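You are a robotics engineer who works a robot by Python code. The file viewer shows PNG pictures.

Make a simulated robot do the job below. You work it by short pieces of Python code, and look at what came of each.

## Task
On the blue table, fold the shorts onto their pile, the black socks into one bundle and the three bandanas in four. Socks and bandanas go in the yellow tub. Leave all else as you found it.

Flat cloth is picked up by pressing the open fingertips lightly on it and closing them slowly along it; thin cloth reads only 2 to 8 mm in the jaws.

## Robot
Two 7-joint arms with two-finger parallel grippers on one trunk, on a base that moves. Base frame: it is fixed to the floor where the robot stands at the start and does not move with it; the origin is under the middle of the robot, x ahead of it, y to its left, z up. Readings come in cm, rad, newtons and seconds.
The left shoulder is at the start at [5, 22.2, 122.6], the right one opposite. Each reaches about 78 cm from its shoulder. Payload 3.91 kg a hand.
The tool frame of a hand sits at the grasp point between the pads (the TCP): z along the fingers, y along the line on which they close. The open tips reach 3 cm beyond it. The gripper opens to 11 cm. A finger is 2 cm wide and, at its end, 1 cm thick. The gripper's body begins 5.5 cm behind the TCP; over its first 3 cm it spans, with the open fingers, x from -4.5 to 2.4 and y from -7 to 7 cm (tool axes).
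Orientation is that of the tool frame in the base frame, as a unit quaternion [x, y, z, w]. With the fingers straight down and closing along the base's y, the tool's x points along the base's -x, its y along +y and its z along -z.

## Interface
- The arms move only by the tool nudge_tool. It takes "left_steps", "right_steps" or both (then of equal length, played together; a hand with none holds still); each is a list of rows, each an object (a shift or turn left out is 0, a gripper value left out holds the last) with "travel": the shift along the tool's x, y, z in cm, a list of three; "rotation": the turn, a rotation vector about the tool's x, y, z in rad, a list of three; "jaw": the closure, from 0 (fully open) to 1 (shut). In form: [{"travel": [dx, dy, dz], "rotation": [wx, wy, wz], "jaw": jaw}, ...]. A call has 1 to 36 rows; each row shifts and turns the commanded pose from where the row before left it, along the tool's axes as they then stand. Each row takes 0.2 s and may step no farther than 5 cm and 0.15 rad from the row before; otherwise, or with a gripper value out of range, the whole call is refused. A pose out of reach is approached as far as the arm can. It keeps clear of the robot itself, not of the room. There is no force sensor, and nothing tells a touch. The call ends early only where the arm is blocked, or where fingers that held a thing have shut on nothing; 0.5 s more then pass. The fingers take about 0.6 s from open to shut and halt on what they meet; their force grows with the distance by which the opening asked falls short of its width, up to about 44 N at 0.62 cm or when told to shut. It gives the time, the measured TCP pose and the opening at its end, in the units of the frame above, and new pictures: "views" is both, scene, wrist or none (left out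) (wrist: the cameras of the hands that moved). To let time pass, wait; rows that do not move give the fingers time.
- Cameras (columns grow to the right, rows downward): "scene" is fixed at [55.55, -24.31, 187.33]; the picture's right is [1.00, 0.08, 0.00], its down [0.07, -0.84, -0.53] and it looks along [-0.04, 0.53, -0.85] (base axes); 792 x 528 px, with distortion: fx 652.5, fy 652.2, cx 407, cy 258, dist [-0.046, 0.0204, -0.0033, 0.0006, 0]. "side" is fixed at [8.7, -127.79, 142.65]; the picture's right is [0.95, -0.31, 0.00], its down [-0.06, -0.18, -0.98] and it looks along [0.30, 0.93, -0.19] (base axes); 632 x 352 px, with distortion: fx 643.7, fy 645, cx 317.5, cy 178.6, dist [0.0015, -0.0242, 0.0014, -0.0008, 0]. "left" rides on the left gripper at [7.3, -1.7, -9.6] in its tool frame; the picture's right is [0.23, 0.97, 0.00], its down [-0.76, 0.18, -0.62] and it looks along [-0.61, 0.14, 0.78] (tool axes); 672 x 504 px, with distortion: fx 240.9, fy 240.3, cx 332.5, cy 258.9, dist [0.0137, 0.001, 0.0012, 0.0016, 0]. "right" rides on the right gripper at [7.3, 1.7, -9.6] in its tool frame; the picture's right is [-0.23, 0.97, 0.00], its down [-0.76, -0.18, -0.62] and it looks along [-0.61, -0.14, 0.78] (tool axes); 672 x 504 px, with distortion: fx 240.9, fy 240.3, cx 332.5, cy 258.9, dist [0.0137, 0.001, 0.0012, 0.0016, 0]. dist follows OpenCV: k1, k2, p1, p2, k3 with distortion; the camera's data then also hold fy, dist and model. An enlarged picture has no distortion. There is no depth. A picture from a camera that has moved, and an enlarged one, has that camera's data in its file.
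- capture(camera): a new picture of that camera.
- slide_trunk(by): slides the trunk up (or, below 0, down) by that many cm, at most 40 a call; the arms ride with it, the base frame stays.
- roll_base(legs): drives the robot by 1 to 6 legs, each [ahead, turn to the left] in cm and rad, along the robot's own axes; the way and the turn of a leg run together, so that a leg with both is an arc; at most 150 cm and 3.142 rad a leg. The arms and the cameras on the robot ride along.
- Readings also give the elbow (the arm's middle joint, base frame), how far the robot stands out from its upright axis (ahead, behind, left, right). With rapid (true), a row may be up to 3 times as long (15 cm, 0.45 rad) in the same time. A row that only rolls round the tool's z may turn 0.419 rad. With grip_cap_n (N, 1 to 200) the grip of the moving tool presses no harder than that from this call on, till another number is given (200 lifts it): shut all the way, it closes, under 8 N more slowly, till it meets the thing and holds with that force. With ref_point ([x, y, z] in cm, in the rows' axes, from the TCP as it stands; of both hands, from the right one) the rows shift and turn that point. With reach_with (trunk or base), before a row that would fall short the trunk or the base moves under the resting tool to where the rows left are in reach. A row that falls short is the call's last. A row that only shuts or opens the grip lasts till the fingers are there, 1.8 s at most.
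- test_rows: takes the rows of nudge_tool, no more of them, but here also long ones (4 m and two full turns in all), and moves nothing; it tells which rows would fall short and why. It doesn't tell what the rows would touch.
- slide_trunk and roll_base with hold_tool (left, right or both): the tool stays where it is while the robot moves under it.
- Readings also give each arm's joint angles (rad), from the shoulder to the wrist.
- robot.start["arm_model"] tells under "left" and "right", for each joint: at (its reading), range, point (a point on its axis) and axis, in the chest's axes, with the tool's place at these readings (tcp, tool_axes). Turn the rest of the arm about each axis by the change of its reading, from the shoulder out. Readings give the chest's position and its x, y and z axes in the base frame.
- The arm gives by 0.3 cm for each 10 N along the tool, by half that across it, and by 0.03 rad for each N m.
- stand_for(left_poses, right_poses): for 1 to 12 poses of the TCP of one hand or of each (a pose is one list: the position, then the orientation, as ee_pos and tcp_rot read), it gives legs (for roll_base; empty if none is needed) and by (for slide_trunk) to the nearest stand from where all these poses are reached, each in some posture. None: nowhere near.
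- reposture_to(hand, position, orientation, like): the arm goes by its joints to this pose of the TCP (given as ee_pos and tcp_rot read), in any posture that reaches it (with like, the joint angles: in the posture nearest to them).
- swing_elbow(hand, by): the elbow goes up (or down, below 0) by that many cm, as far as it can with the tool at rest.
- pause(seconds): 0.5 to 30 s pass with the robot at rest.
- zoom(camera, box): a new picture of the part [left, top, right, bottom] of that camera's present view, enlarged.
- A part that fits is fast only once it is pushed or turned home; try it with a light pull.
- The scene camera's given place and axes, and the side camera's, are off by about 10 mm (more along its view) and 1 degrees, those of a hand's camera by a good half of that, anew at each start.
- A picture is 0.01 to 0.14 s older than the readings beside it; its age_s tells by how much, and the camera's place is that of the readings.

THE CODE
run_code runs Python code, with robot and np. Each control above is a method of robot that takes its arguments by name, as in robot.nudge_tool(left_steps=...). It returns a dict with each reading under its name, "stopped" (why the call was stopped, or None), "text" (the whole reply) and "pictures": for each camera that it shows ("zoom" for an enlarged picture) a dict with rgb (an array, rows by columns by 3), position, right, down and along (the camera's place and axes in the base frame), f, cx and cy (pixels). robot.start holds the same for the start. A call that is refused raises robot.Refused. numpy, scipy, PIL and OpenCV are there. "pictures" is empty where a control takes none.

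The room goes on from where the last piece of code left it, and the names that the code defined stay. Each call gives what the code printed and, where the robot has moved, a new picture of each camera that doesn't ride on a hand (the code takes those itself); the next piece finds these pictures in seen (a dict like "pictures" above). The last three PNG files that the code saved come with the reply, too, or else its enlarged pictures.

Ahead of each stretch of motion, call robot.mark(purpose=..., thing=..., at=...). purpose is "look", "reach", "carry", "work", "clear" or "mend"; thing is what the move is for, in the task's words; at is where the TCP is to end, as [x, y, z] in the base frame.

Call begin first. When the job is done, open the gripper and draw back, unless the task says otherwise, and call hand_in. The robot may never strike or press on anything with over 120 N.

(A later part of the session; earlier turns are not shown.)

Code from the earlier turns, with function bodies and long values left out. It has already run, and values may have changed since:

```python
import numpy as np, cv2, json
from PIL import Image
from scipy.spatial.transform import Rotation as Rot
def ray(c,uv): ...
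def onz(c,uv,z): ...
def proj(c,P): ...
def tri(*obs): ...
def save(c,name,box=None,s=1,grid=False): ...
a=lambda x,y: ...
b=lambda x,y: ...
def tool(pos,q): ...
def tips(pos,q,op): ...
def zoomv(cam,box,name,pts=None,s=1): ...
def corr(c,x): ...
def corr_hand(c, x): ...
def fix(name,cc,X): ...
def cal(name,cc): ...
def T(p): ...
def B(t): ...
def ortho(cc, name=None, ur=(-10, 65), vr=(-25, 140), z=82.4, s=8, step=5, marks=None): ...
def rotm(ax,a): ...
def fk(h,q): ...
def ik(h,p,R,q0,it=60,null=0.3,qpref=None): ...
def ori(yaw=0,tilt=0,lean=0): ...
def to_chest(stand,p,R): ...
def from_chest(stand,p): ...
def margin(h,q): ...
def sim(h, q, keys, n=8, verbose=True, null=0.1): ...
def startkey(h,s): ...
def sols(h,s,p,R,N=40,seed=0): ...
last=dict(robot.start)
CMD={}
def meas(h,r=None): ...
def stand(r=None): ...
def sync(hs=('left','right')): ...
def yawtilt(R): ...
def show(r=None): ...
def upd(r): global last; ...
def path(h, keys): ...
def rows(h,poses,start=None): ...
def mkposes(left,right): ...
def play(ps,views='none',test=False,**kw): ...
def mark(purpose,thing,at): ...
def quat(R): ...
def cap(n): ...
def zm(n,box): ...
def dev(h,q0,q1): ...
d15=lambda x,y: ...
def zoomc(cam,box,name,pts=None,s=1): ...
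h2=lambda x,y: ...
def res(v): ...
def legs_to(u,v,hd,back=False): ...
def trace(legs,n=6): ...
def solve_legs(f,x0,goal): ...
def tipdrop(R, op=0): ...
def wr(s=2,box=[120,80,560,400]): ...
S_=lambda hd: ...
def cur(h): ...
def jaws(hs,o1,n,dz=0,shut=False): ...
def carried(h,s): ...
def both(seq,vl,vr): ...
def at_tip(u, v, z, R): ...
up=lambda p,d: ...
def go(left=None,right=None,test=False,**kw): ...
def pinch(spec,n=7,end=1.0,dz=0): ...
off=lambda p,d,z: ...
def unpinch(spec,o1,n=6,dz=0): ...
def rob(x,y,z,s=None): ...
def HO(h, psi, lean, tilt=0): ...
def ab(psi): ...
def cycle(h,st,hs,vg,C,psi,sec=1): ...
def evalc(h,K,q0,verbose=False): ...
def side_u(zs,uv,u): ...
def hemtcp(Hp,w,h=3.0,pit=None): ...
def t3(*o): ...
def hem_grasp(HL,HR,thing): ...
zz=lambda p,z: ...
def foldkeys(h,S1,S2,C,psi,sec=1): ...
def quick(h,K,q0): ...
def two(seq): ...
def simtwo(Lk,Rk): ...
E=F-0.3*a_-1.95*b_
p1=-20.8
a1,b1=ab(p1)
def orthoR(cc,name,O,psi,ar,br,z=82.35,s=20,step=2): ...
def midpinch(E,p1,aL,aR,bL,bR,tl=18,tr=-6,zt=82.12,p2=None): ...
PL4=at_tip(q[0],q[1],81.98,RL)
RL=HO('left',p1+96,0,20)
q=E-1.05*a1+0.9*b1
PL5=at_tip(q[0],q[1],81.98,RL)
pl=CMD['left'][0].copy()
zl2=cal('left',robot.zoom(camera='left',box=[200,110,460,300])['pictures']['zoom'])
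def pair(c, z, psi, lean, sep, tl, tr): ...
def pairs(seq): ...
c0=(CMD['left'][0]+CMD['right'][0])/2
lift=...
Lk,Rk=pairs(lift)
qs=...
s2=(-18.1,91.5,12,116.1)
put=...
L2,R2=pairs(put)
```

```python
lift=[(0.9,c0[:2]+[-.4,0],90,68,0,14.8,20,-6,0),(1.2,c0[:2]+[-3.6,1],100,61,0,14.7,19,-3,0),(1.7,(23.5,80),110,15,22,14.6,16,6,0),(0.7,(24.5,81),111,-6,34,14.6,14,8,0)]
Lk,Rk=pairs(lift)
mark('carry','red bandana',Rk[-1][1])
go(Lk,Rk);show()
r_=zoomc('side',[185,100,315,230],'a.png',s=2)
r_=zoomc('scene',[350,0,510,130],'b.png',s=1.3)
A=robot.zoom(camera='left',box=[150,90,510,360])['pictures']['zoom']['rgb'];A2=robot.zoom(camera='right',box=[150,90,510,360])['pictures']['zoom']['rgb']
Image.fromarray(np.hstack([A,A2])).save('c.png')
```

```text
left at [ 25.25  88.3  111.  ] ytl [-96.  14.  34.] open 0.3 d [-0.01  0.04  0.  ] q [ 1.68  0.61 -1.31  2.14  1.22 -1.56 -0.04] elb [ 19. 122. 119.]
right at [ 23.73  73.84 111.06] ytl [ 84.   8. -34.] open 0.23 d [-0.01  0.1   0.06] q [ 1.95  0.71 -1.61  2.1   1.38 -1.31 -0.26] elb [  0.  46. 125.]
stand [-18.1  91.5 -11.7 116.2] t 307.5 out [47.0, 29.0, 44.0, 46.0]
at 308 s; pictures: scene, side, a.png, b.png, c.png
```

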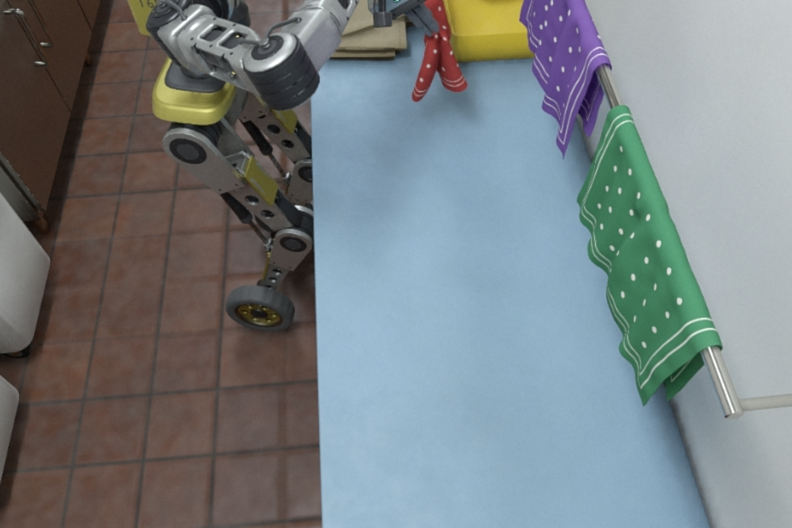

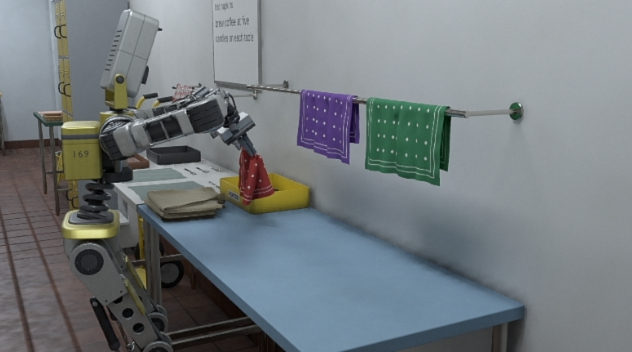

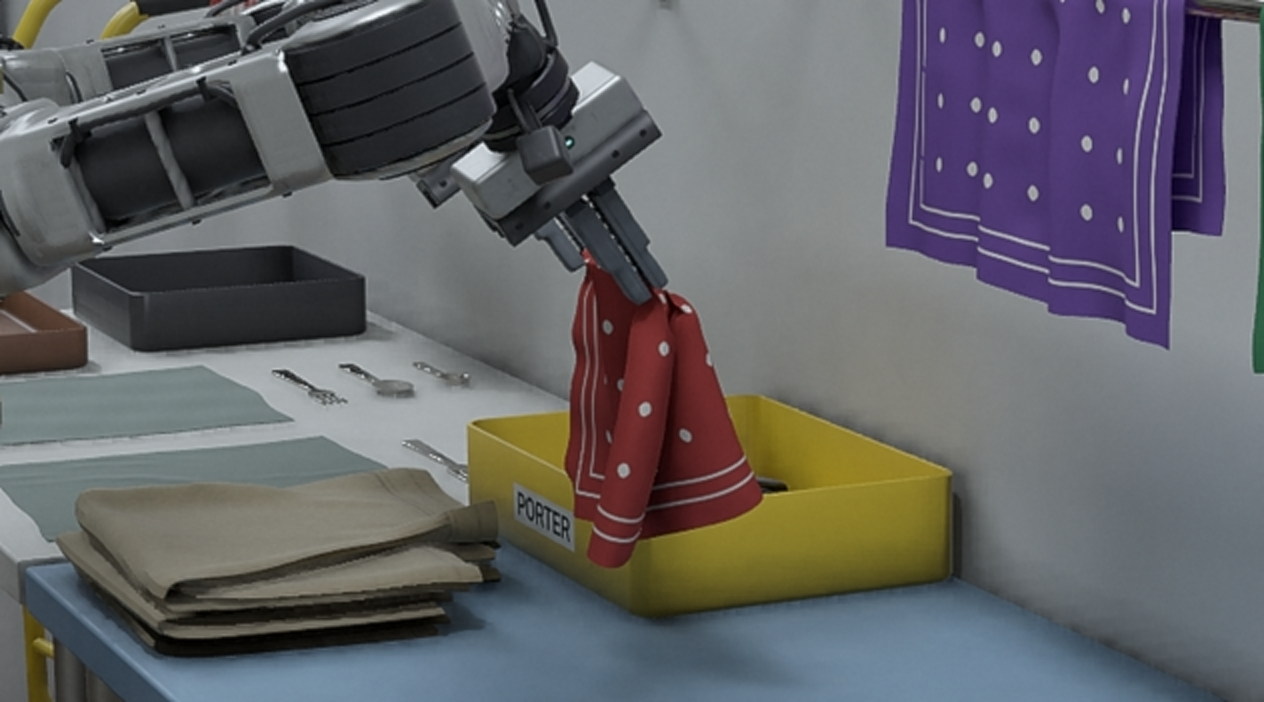

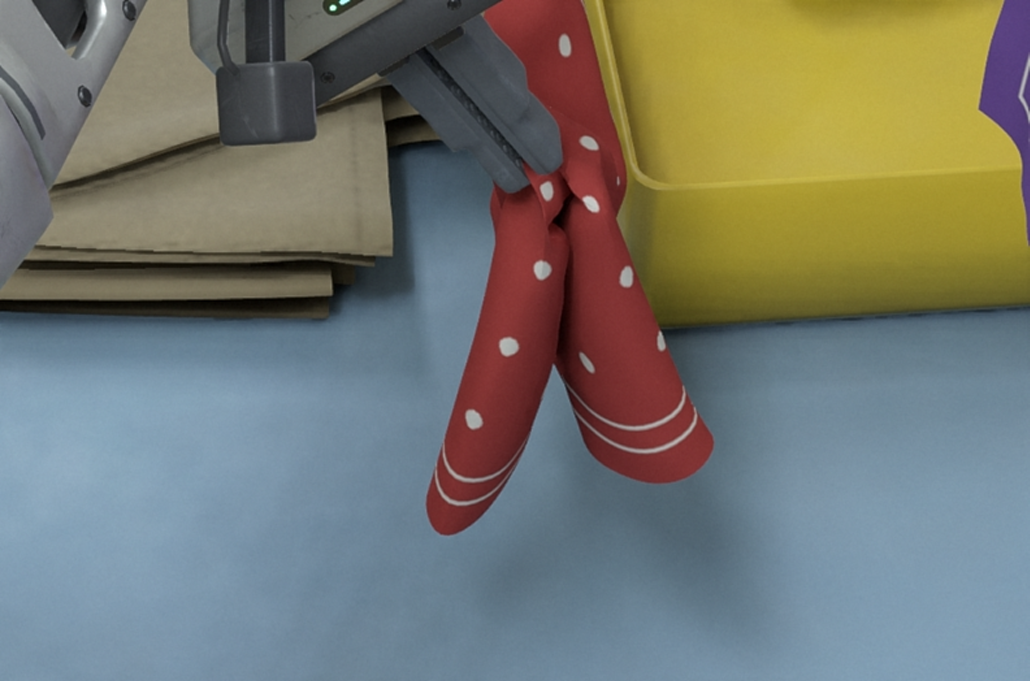

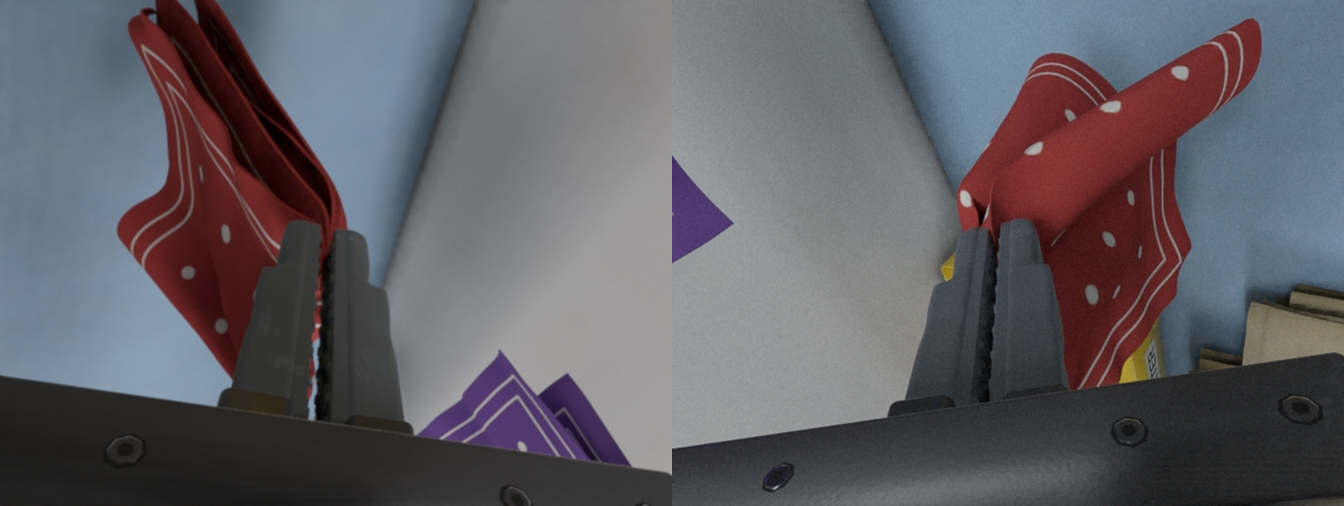

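```python
zd=cal('side',robot.zoom(camera='side',box=[185,100,315,230])['pictures']['zoom'])
zs=cal('scene',robot.zoom(camera='scene',box=[350,0,510,130])['pictures']['zoom'])
zl=cal('left',robot.zoom(camera='left',box=[150,90,510,360])['pictures']['zoom'])
zr=cal('right',robot.zoom(camera='right',box=[150,90,510,360])['pictures']['zoom'])
d13=lambda x,y:((x+.5)/1.3-.5,(y+.5)/1.3-.5)
print('near tube end',t3((zd,h2(608,563)),(zs,d13(445,530)),(zr,(1252-672,22))))
print('near tube dot3',t3((zd,h2(624,470)),(zs,d13(474,419)),(zr,(1181-672,73))))
print('far tube tip',t3((zd,h2(761,497)),(zs,d13(712,445))))
print('far tube mid',t3((zd,h2(715,520)),(zs,d13(660,480)),(zr,(1055-672,55))))
c=cap('left');d=cap('right');Image.fromarray(np.hstack([c['rgb'],d['rgb']])).save('c.png')
r_=zoomc('left',[160,20,400,260],'a.png',s=1.5)
r_=zoomc('side',[225,140,290,215],'b.png',s=2)
```

```text
near tube end (array([22.32, 73.55, 91.8 ]), array([0.12, 0.29, 0.31]))
near tube dot3 (array([23.4 , 73.28, 97.57]), array([0.09, 0.18, 0.17]))
far tube tip (array([32.93, 74.  , 94.82]), array([0.11, 0.11]))
far tube mid (array([30.43, 73.13, 94.08]), array([1.07, 0.48, 0.63]))
at 309 s; pictures: c.png, a.png, b.png
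```

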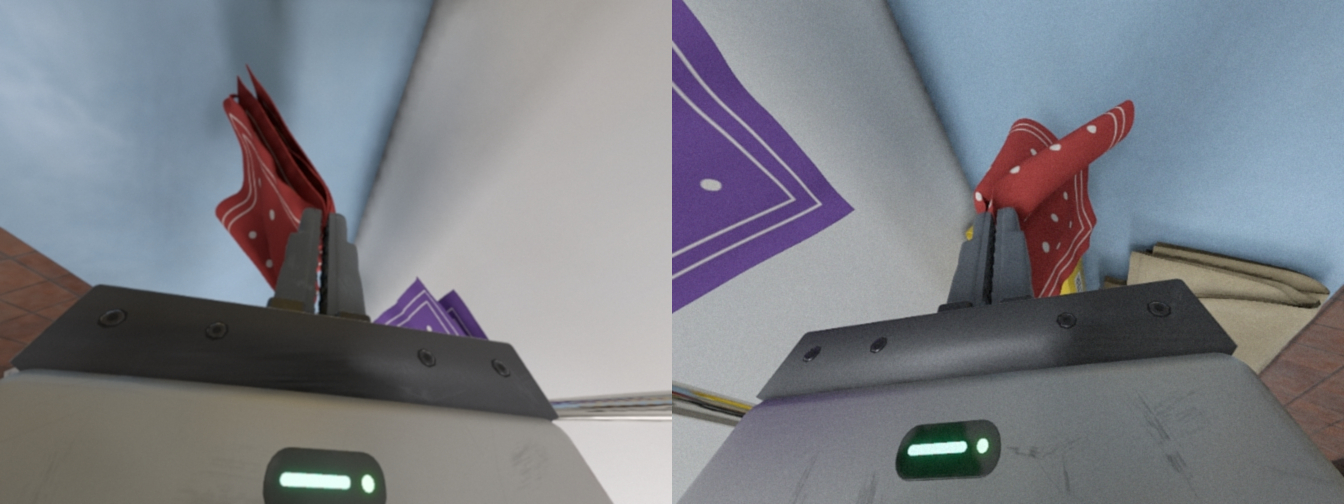

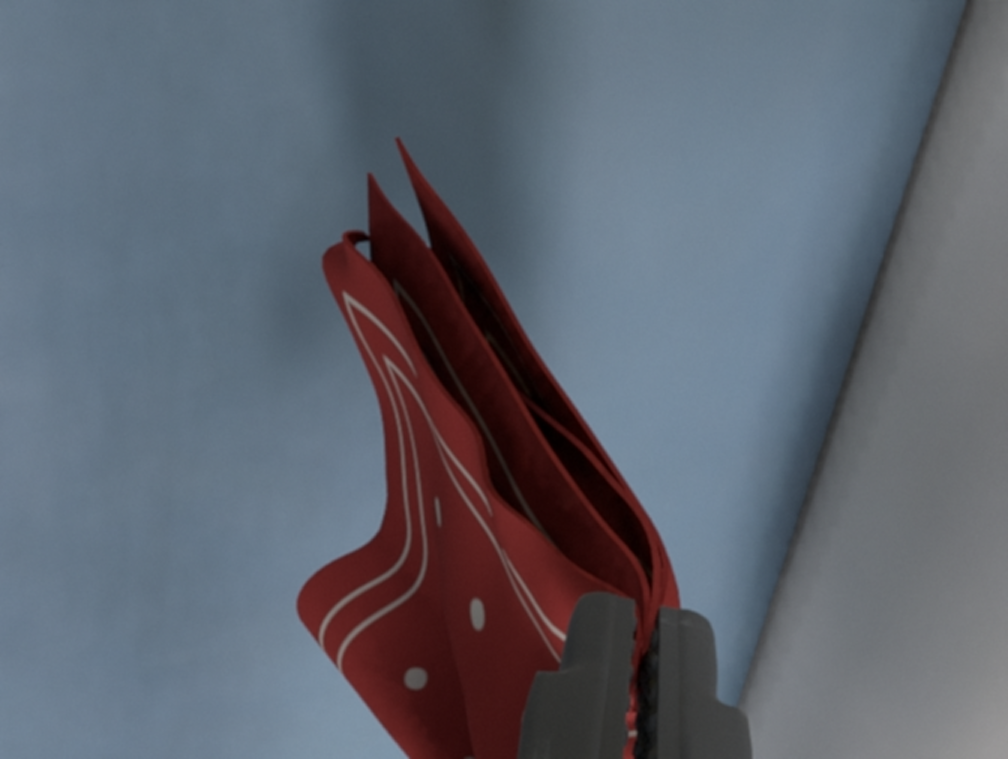

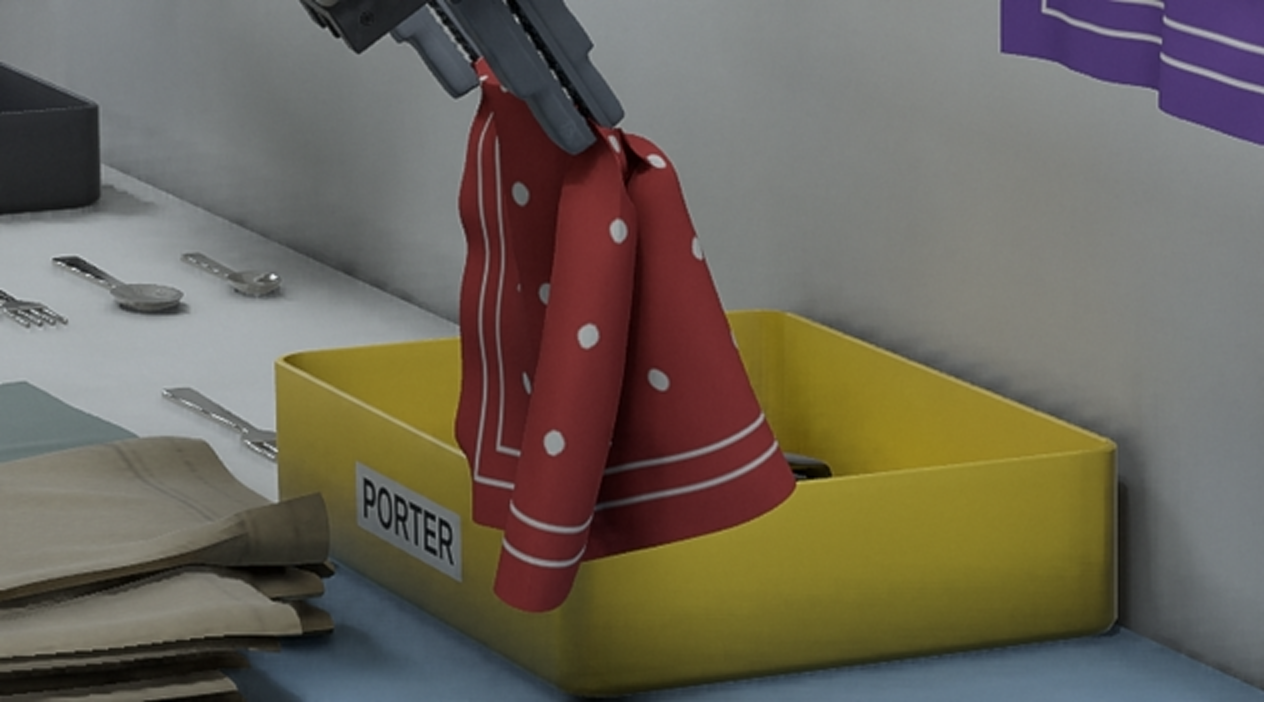

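```python
mark('carry','red bandana',[38,101.3,87])
upd(robot.roll_base(legs=[[0,float(np.radians(12-stand()[2]))]]));sync();show()
S=14.6
put=[(1.1,(36,105.5),110.6,4,48,S,14,8,0),(0.9,(48,107),106.5,-2,56,S,14,8,0),(0.8,(52.3,107.3),102,-3,56,S,14,8,0),(0.6,(50.5,107.8),99.6,-2,54,S,14,8,0),(0.7,(45.7,108.4),98,0,45,S,14,8,0),(0.8,(41.3,108.6),93,0,30,S,14,8,0)]
Lk,Rk=pairs(put);go(Lk,Rk);show()
r_=zoomc('side',[205,140,325,225],'a.png',s=2)
r_=zoomc('scene',[420,0,560,90],'b.png',s=1.3)
A=robot.zoom(camera='left',box=[150,40,570,355])['pictures']['zoom']['rgb'];A2=robot.zoom(camera='right',box=[100,40,520,355])['pictures']['zoom']['rgb']
Image.fromarray(np.hstack([A,A2])).save('c.png')
```

```text
left at [ 22.76 105.82 110.95] ytl [-72.  14.  34.] open 0.3 d [0. 0. 0.] q [ 1.68  0.61 -1.31  2.14  1.22 -1.56 -0.04] elb [  4. 134. 119.]
right at [ 27.14  91.98 110.99] ytl [107.   8. -34.] open 0.23 d [0. 0. 0.] q [ 1.94  0.71 -1.61  2.1   1.38 -1.31 -0.26] elb [ 17.  57. 125.]
stand [-18.2  91.1  11.8 116.2] t 310.4 out [47.0, 29.0, 44.0, 46.0]
left at [ 41.28 115.95  93.02] ytl [-90.  14.  30.] open 0.3 d [-0.02  0.05  0.02] q [ 1.35  0.51 -1.42  1.19  1.37 -0.96 -1.17] elb [  6. 132. 110.]
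right at [ 41.22 101.34  92.98] ytl [ 90.   8. -30.] open 0.23 d [-0.08  0.04 -0.02] q [ 1.55  0.2  -1.77  1.25  1.12 -1.1  -0.19] elb [ 21.  73. 115.]
stand [-18.2  91.1  11.8 116.2] t 315.8 out [66.0, 29.0, 42.0, 33.0]
at 316 s; pictures: scene, side, a.png, b.png, c.png
```

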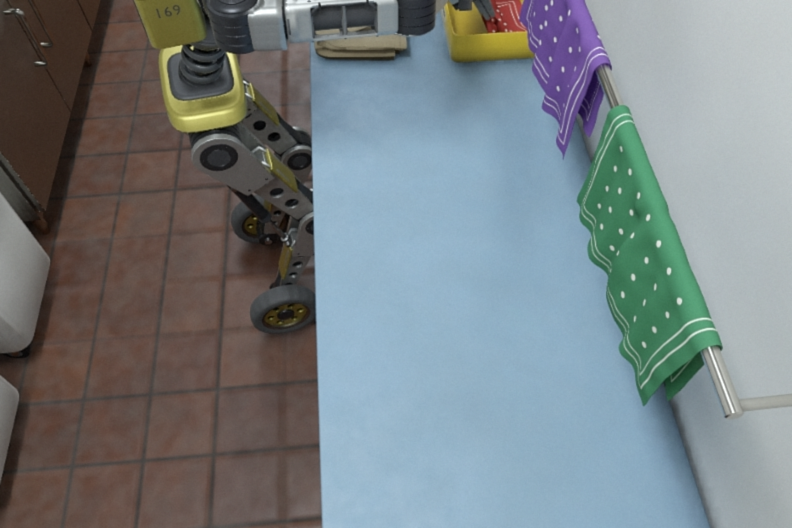

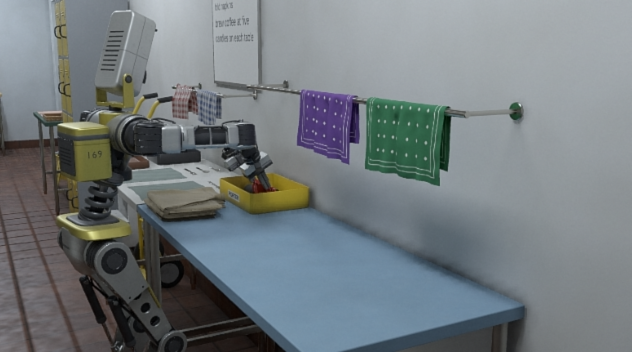

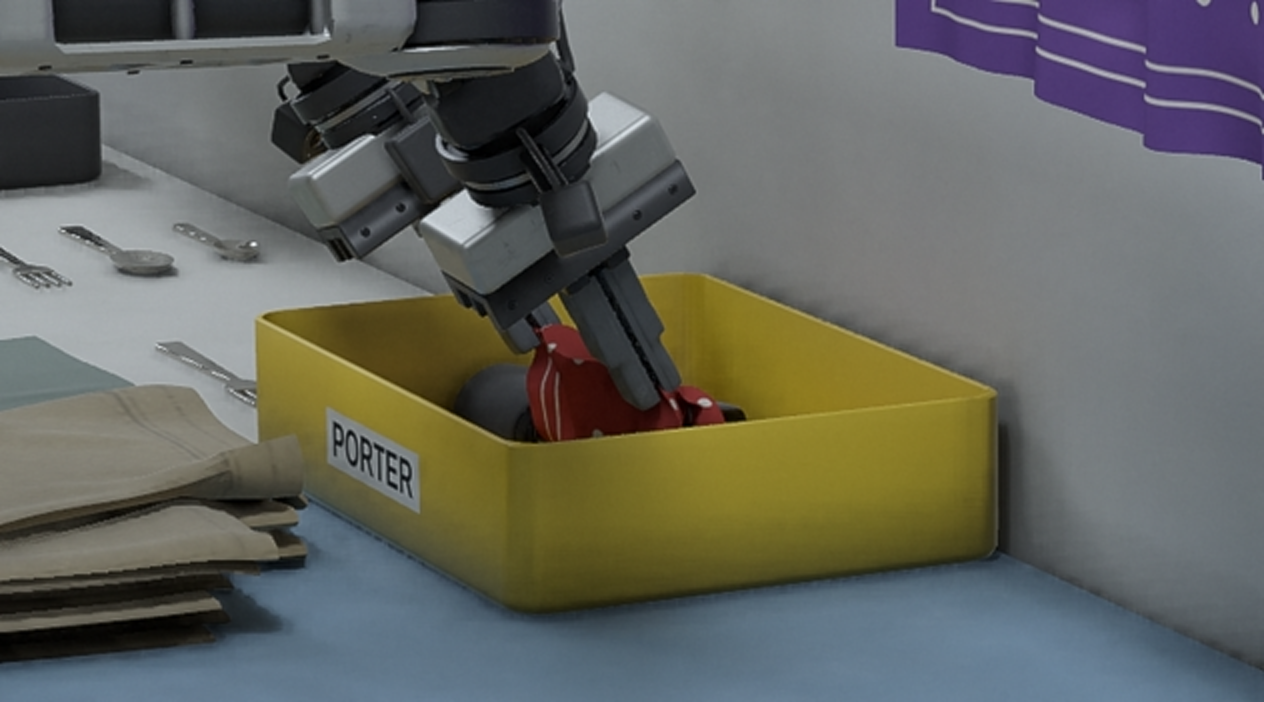

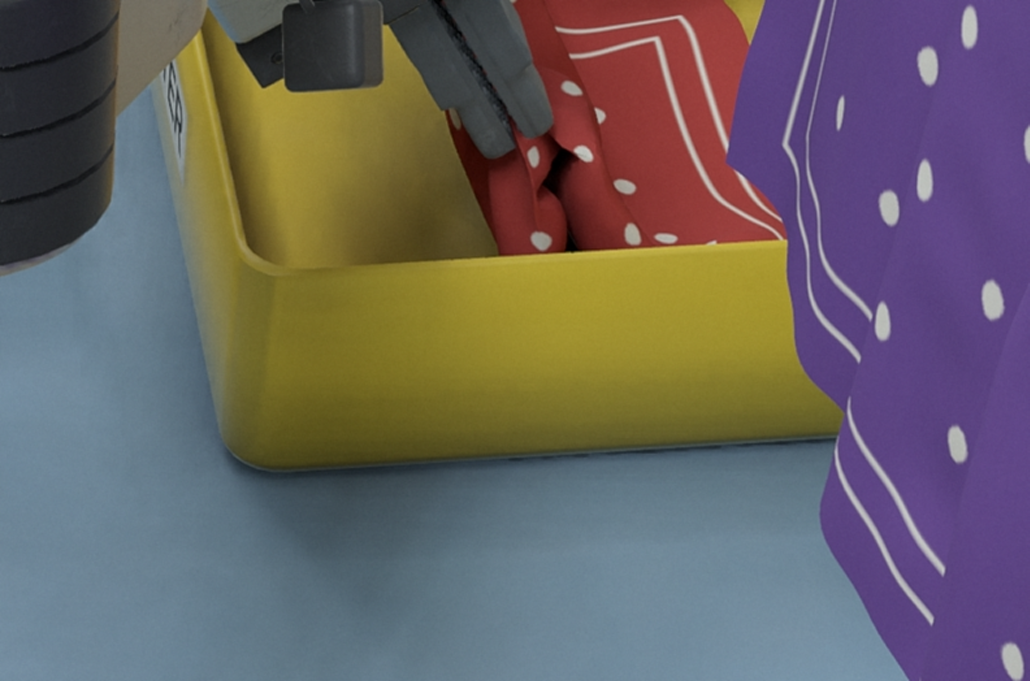

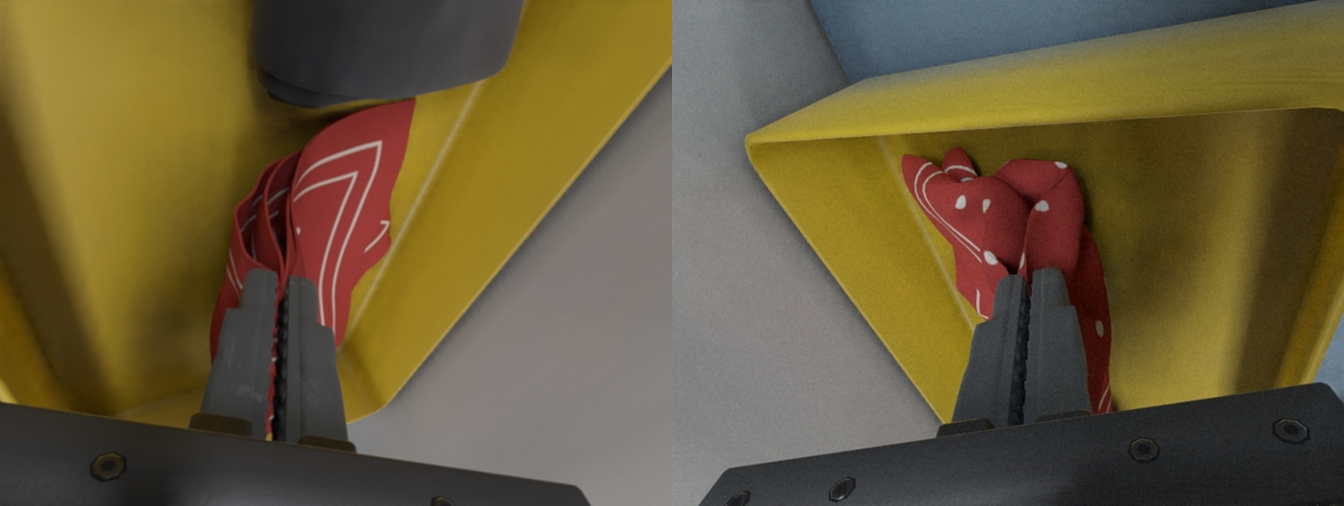

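```python
Lk,Rk=pairs([(0.7,(38.9,108.6),89.8,0,22,S,14,8,0),(0.6,(37.8,108.6),87.4,0,18,S,14,8,0)]);go(Lk,Rk);show()
zl=cal('left',robot.zoom(camera='left',box=[150,40,570,355])['pictures']['zoom']);zr=cal('right',robot.zoom(camera='right',box=[100,40,520,355])['pictures']['zoom'])
Image.fromarray(np.hstack([zl['rgb'],zr['rgb']])).save('c.png')
kw=dict(ur=(30,60),vr=(92,125),z=82.8,s=18,step=5)
Image.fromarray(np.hstack([ortho(zl,**kw),ortho(zr,**kw)])).save('a.png')
r_=zoomc('scene',[420,0,560,90],'b.png',s=1.3)
```

```text
left at [ 37.77 115.94  87.41] ytl [-90.  14.  18.] open 0.3 d [-0.03  0.04  0.01] q [ 1.28  0.48 -1.44  1.14  1.44 -1.07 -1.19] elb [  5. 131. 109.]
right at [ 37.72 101.37  87.41] ytl [ 90.   8. -18.] open 0.23 d [-0.08  0.07  0.01] q [ 1.44  0.19 -1.74  1.2   1.24 -1.11 -0.26] elb [ 21.  73. 112.]
stand [-18.2  91.1  11.8 116.2] t 317.5 out [64.0, 29.0, 41.0, 32.0]
at 317 s; pictures: scene, side, c.png, a.png, b.png
```

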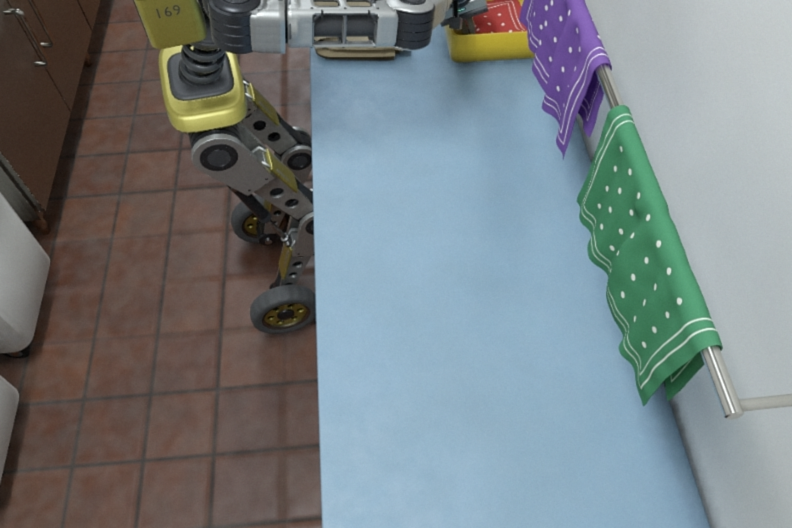

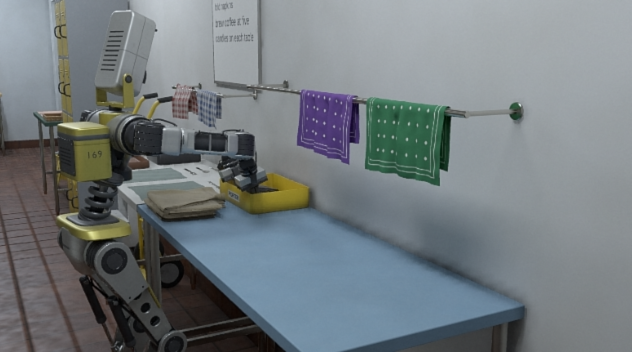

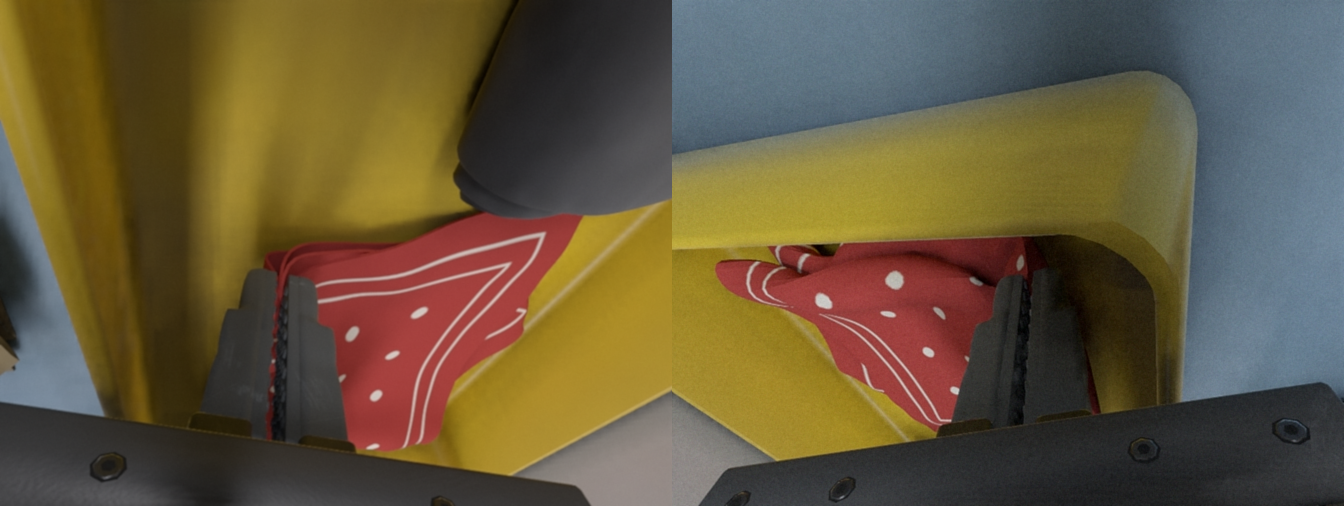

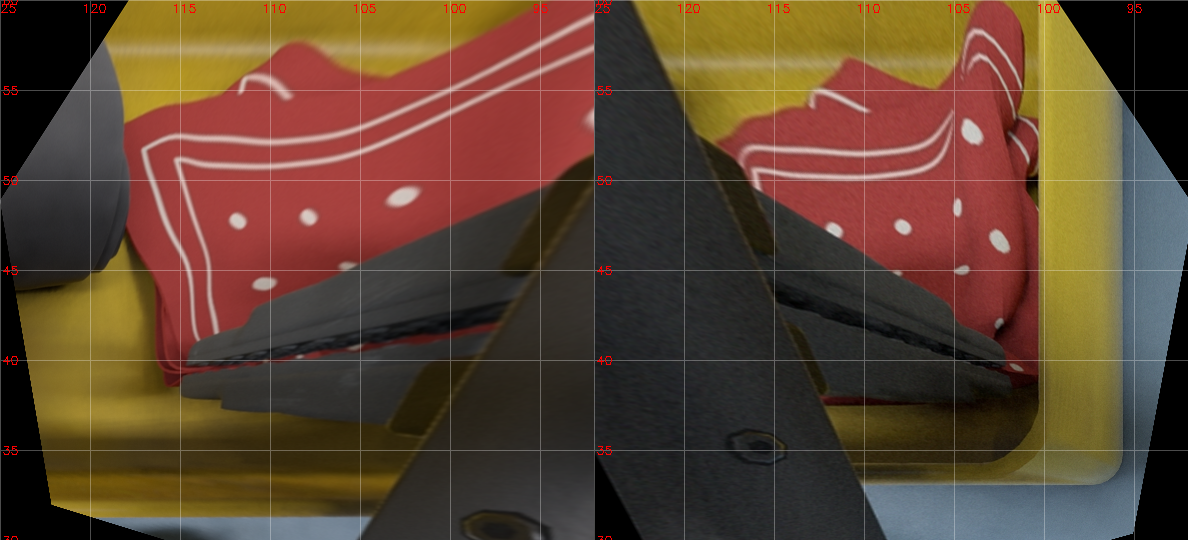

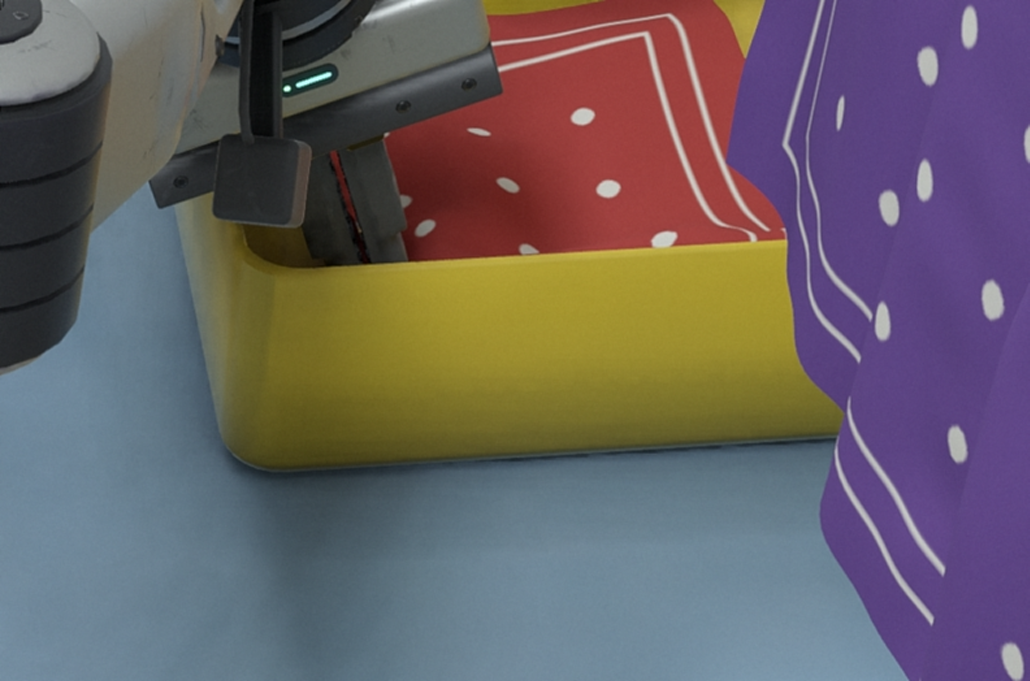

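```python
mark('clear','red bandana',[38,101,99])
nn=np.array([np.cos(np.radians(18)),0,np.sin(np.radians(18))])
unpinch({'left':(-nn,1),'right':(-nn,1)},2.4,n=3)
Lk,Rk=pairs([(0.6,(38.2,108.6),91.5,0,18,S,14,8,2.4),(0.9,(38,108.6),99,0,26,16,12,8,2.4)]);go(Lk,Rk);show()
zl=cal('left',robot.zoom(camera='left',box=[200,60,560,330])['pictures']['zoom']);zr=cal('right',robot.zoom(camera='right',box=[110,60,470,330])['pictures']['zoom'])
Image.fromarray(np.hstack([zl['rgb'],zr['rgb']])).save('c.png')
kw=dict(ur=(30,60),vr=(92,125),z=82.8,s=18,step=5)
Image.fromarray(np.hstack([ortho(zl,**kw),ortho(zr,**kw)])).save('a.png')
r_=zoomc('scene',[440,0,540,66],'b.png',s=1.3)
```

```text
left at [ 37.99 116.67  99.04] ytl [-90.  12.  26.] open 2.36 d [-0.01  0.07  0.04] q [ 1.46  0.59 -1.41  1.36  1.41 -1.15 -1.06] elb [  4. 134. 114.]
right at [ 37.9  100.66  99.05] ytl [ 90.   8. -26.] open 2.43 d [-0.1   0.06  0.05] q [ 1.65  0.27 -1.69  1.41  1.24 -1.25 -0.18] elb [ 21.  71. 118.]
stand [-18.2  91.1  11.8 116.2] t 320.9 out [64.0, 29.0, 44.0, 34.0]
at 321 s; pictures: scene, side, c.png, a.png, b.png
```

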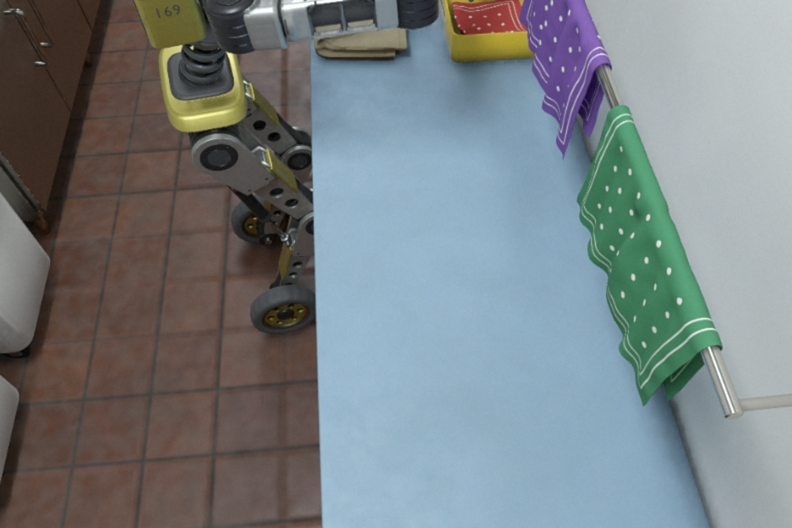

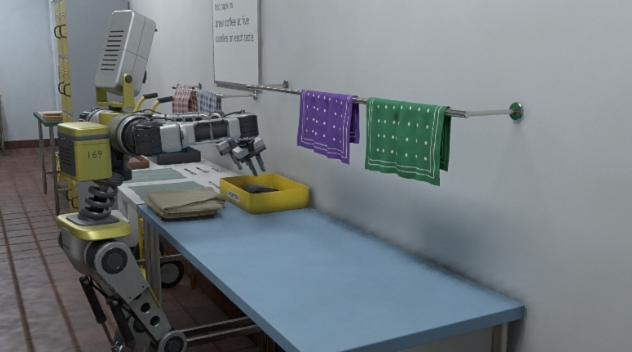

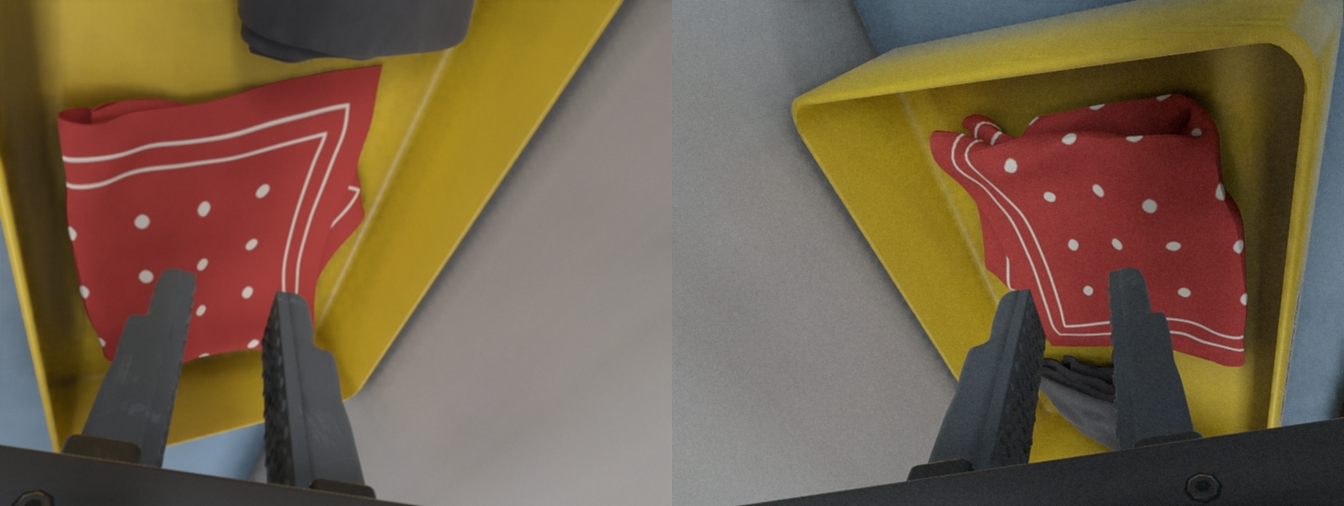

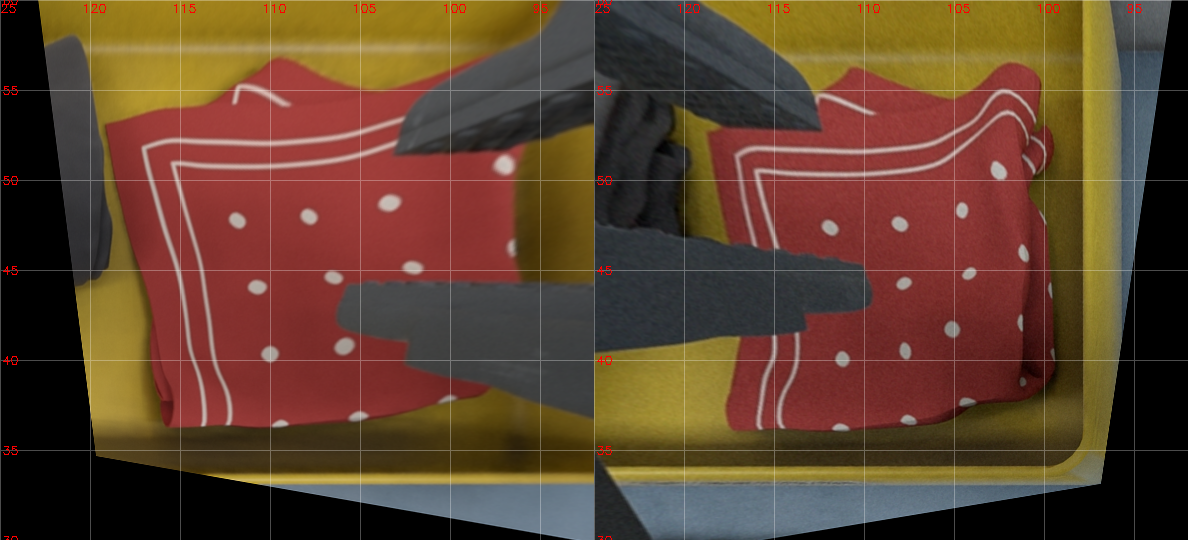

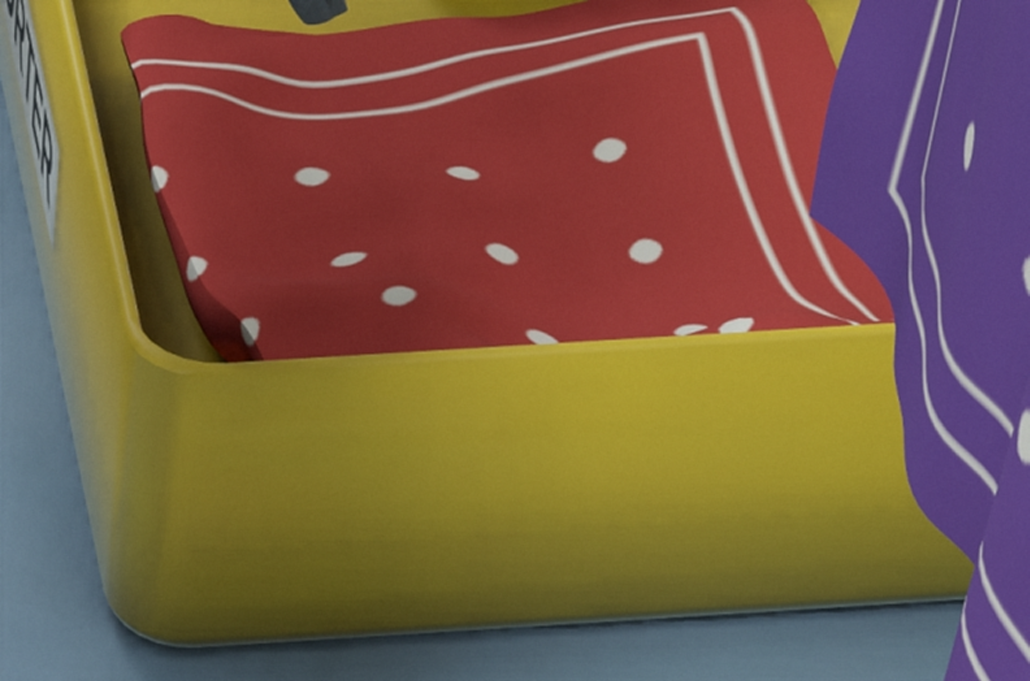

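```python
ra=zoomc('left',[345,110,445,230],'a.png',s=1.7)
rb=zoomc('right',[230,100,350,240],'b.png',s=1.7)
rc=zoomc('left',[220,80,420,180],'c.png',s=1.7)
```

```text
at 321 s; pictures: a.png, b.png, c.png
```

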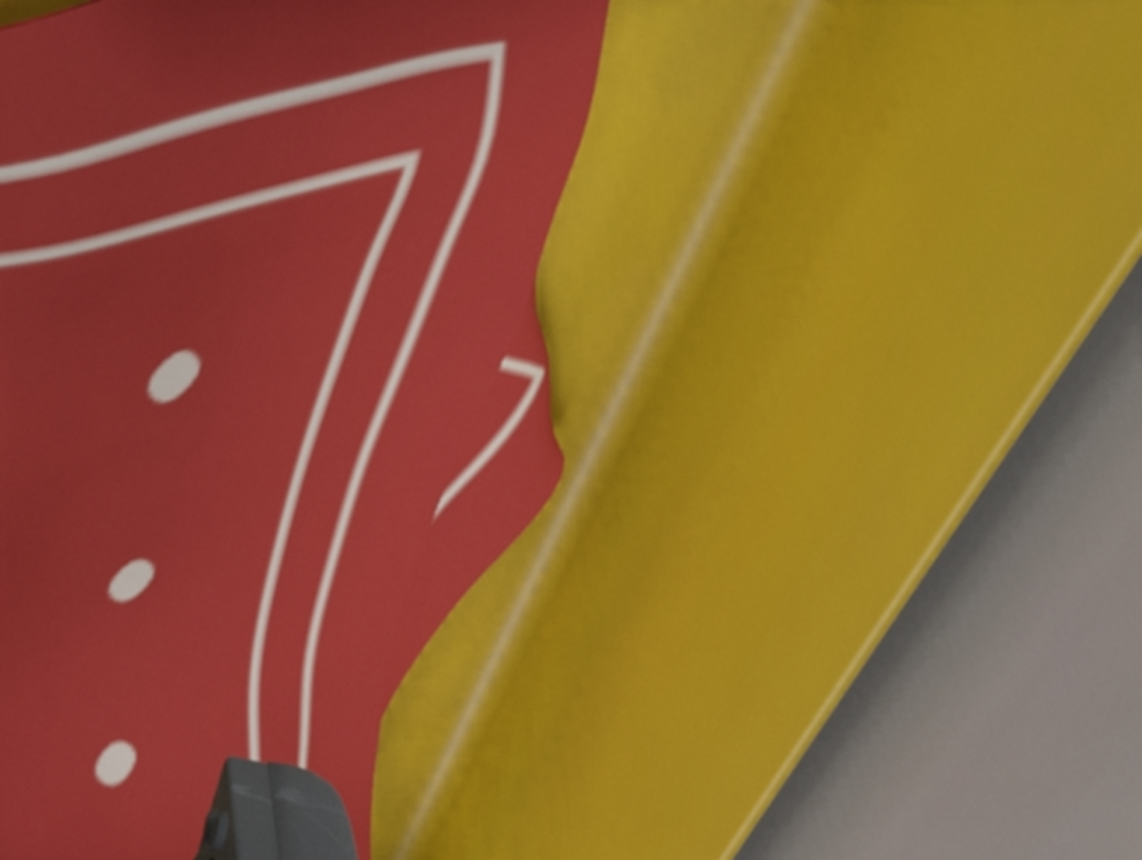

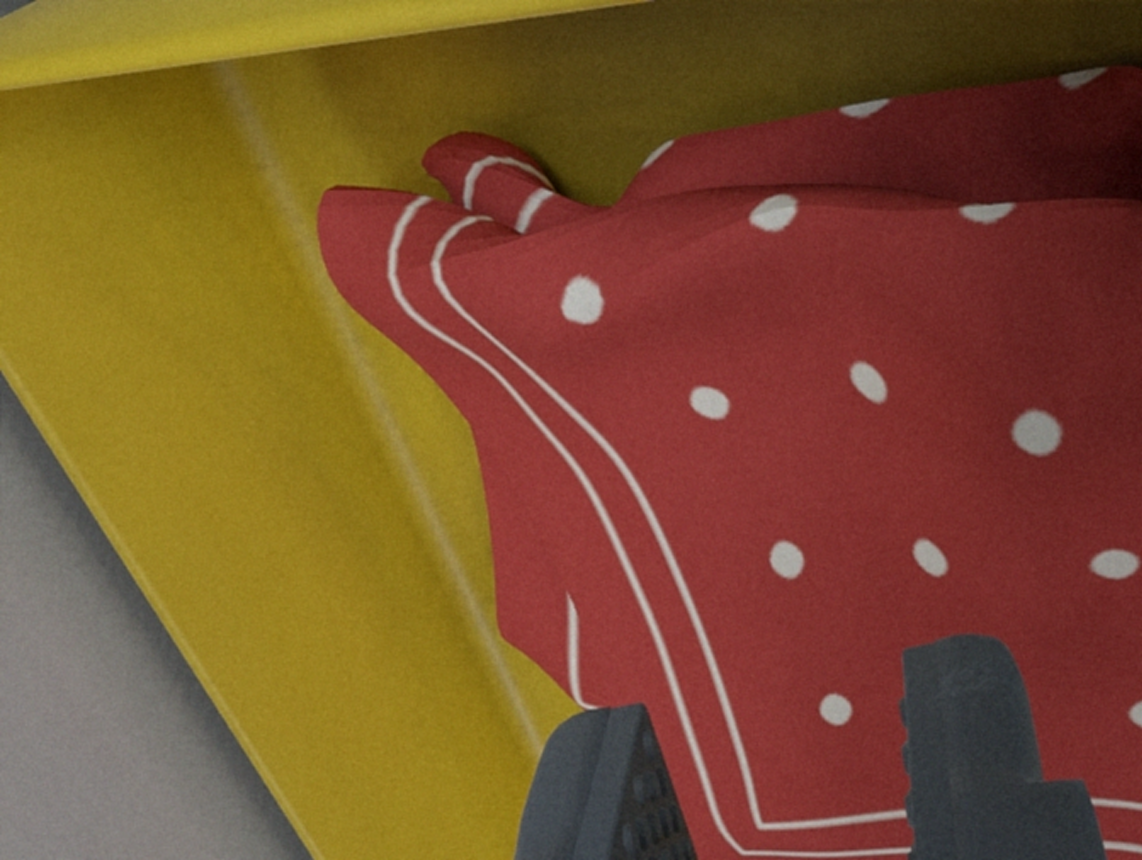

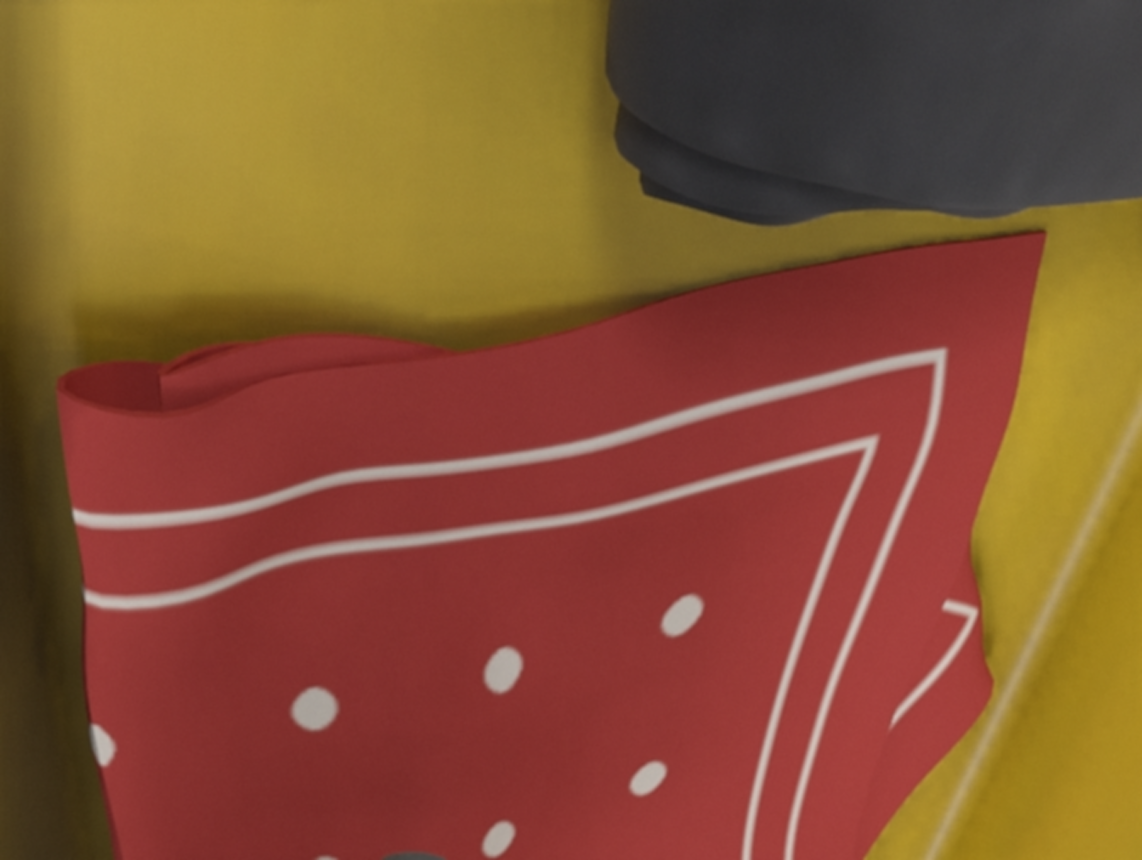

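```python
mark('mend','red bandana',[54,108,85.5])
upd(robot.roll_base(legs=[[0,float(np.radians(-15-stand()[2]))]],hold_tool='left'));print(last['text'][:300]);sync();show()
RL=HO('left',0,35,0)
def tipline(R):  # lowest edge of the shut fingertips, from the TCP
    return min([R@np.array([0,sy*.7,2.7]) for sy in(-1,1)],key=lambda p:p[2])-[0,0,.3]
print(tipline(RL))
P0=np.array([55.0,108.0,82.45])-tipline(RL);print(P0)
K=[(1.3,P0+[-2,0,4],RL,0),(0.8,P0,RL,0),(1.2,P0+[-.3,4.2,0],RL,0)]
sim('left',last['left_joint angles'],[cur('left')]+[(stand(),k[1],k[2]) for k in K],null=.03);go(K,test=True)
```

```text
time: 325.6
left_ee_pos: [56.98, 121.56, 99.01]
left_tcp_rot: [0.638, 0.729, 0.108, 0.223]
left_opening: 2.36
left_joint angles: [1.326, 1.408, -1.319, 1.852, 1.403, -1.108, -0.888]
left_elbow: [22.2, 136.5, 115.2]
right_ee_pos: [62.96, 79.64, 99.0]
right_tcp_rot: [-0.596, 0.768, -0.138, 0.19]
right
left at [ 37.97 116.58  99.01] ytl [-90.  12.  26.] open 2.36 d [0. 0. 0.] q [ 1.33  1.41 -1.32  1.85  1.4  -1.11 -0.89] elb [  7. 138. 115.]
right at [36.19 74.28 99.  ] ytl [ 63.   8. -26.] open 2.43 d [0. 0. 0.] q [ 1.65  0.27 -1.7   1.41  1.24 -1.25 -0.18] elb [  8.  55. 118.]
stand [-18.   90.7 -15.2 116.3] t 325.6 out [60.0, 29.0, 57.0, 35.0]
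[ 0.98  0.   -2.91]
[ 54.02 108.    85.36]
l [ 52.  108.   89.4] q [ 1.25  0.81 -1.43  1.25  0.93 -0.98 -0.69] err 0.00 marg 0.71 elb [ 18. 125. 110.] wr [ 41. 108. 105.] ext 49.9
l [ 54.  108.   85.4] q [ 1.19  0.71 -1.42  1.04  0.93 -0.87 -0.77] err 0.00 marg 1.00 elb [ 19. 122. 108.] wr [ 43. 108. 101.] ext 52.8
l [ 53.7 112.2  85.4] q [ 1.17  0.8  -1.39  1.06  0.98 -0.84 -0.84] err 0.00 marg 1.01 elb [ 18. 125. 108.] wr [ 43. 112. 101.] ext 52.5
16 rows; every row is in reach
at 326 s; pictures: scene, side
```

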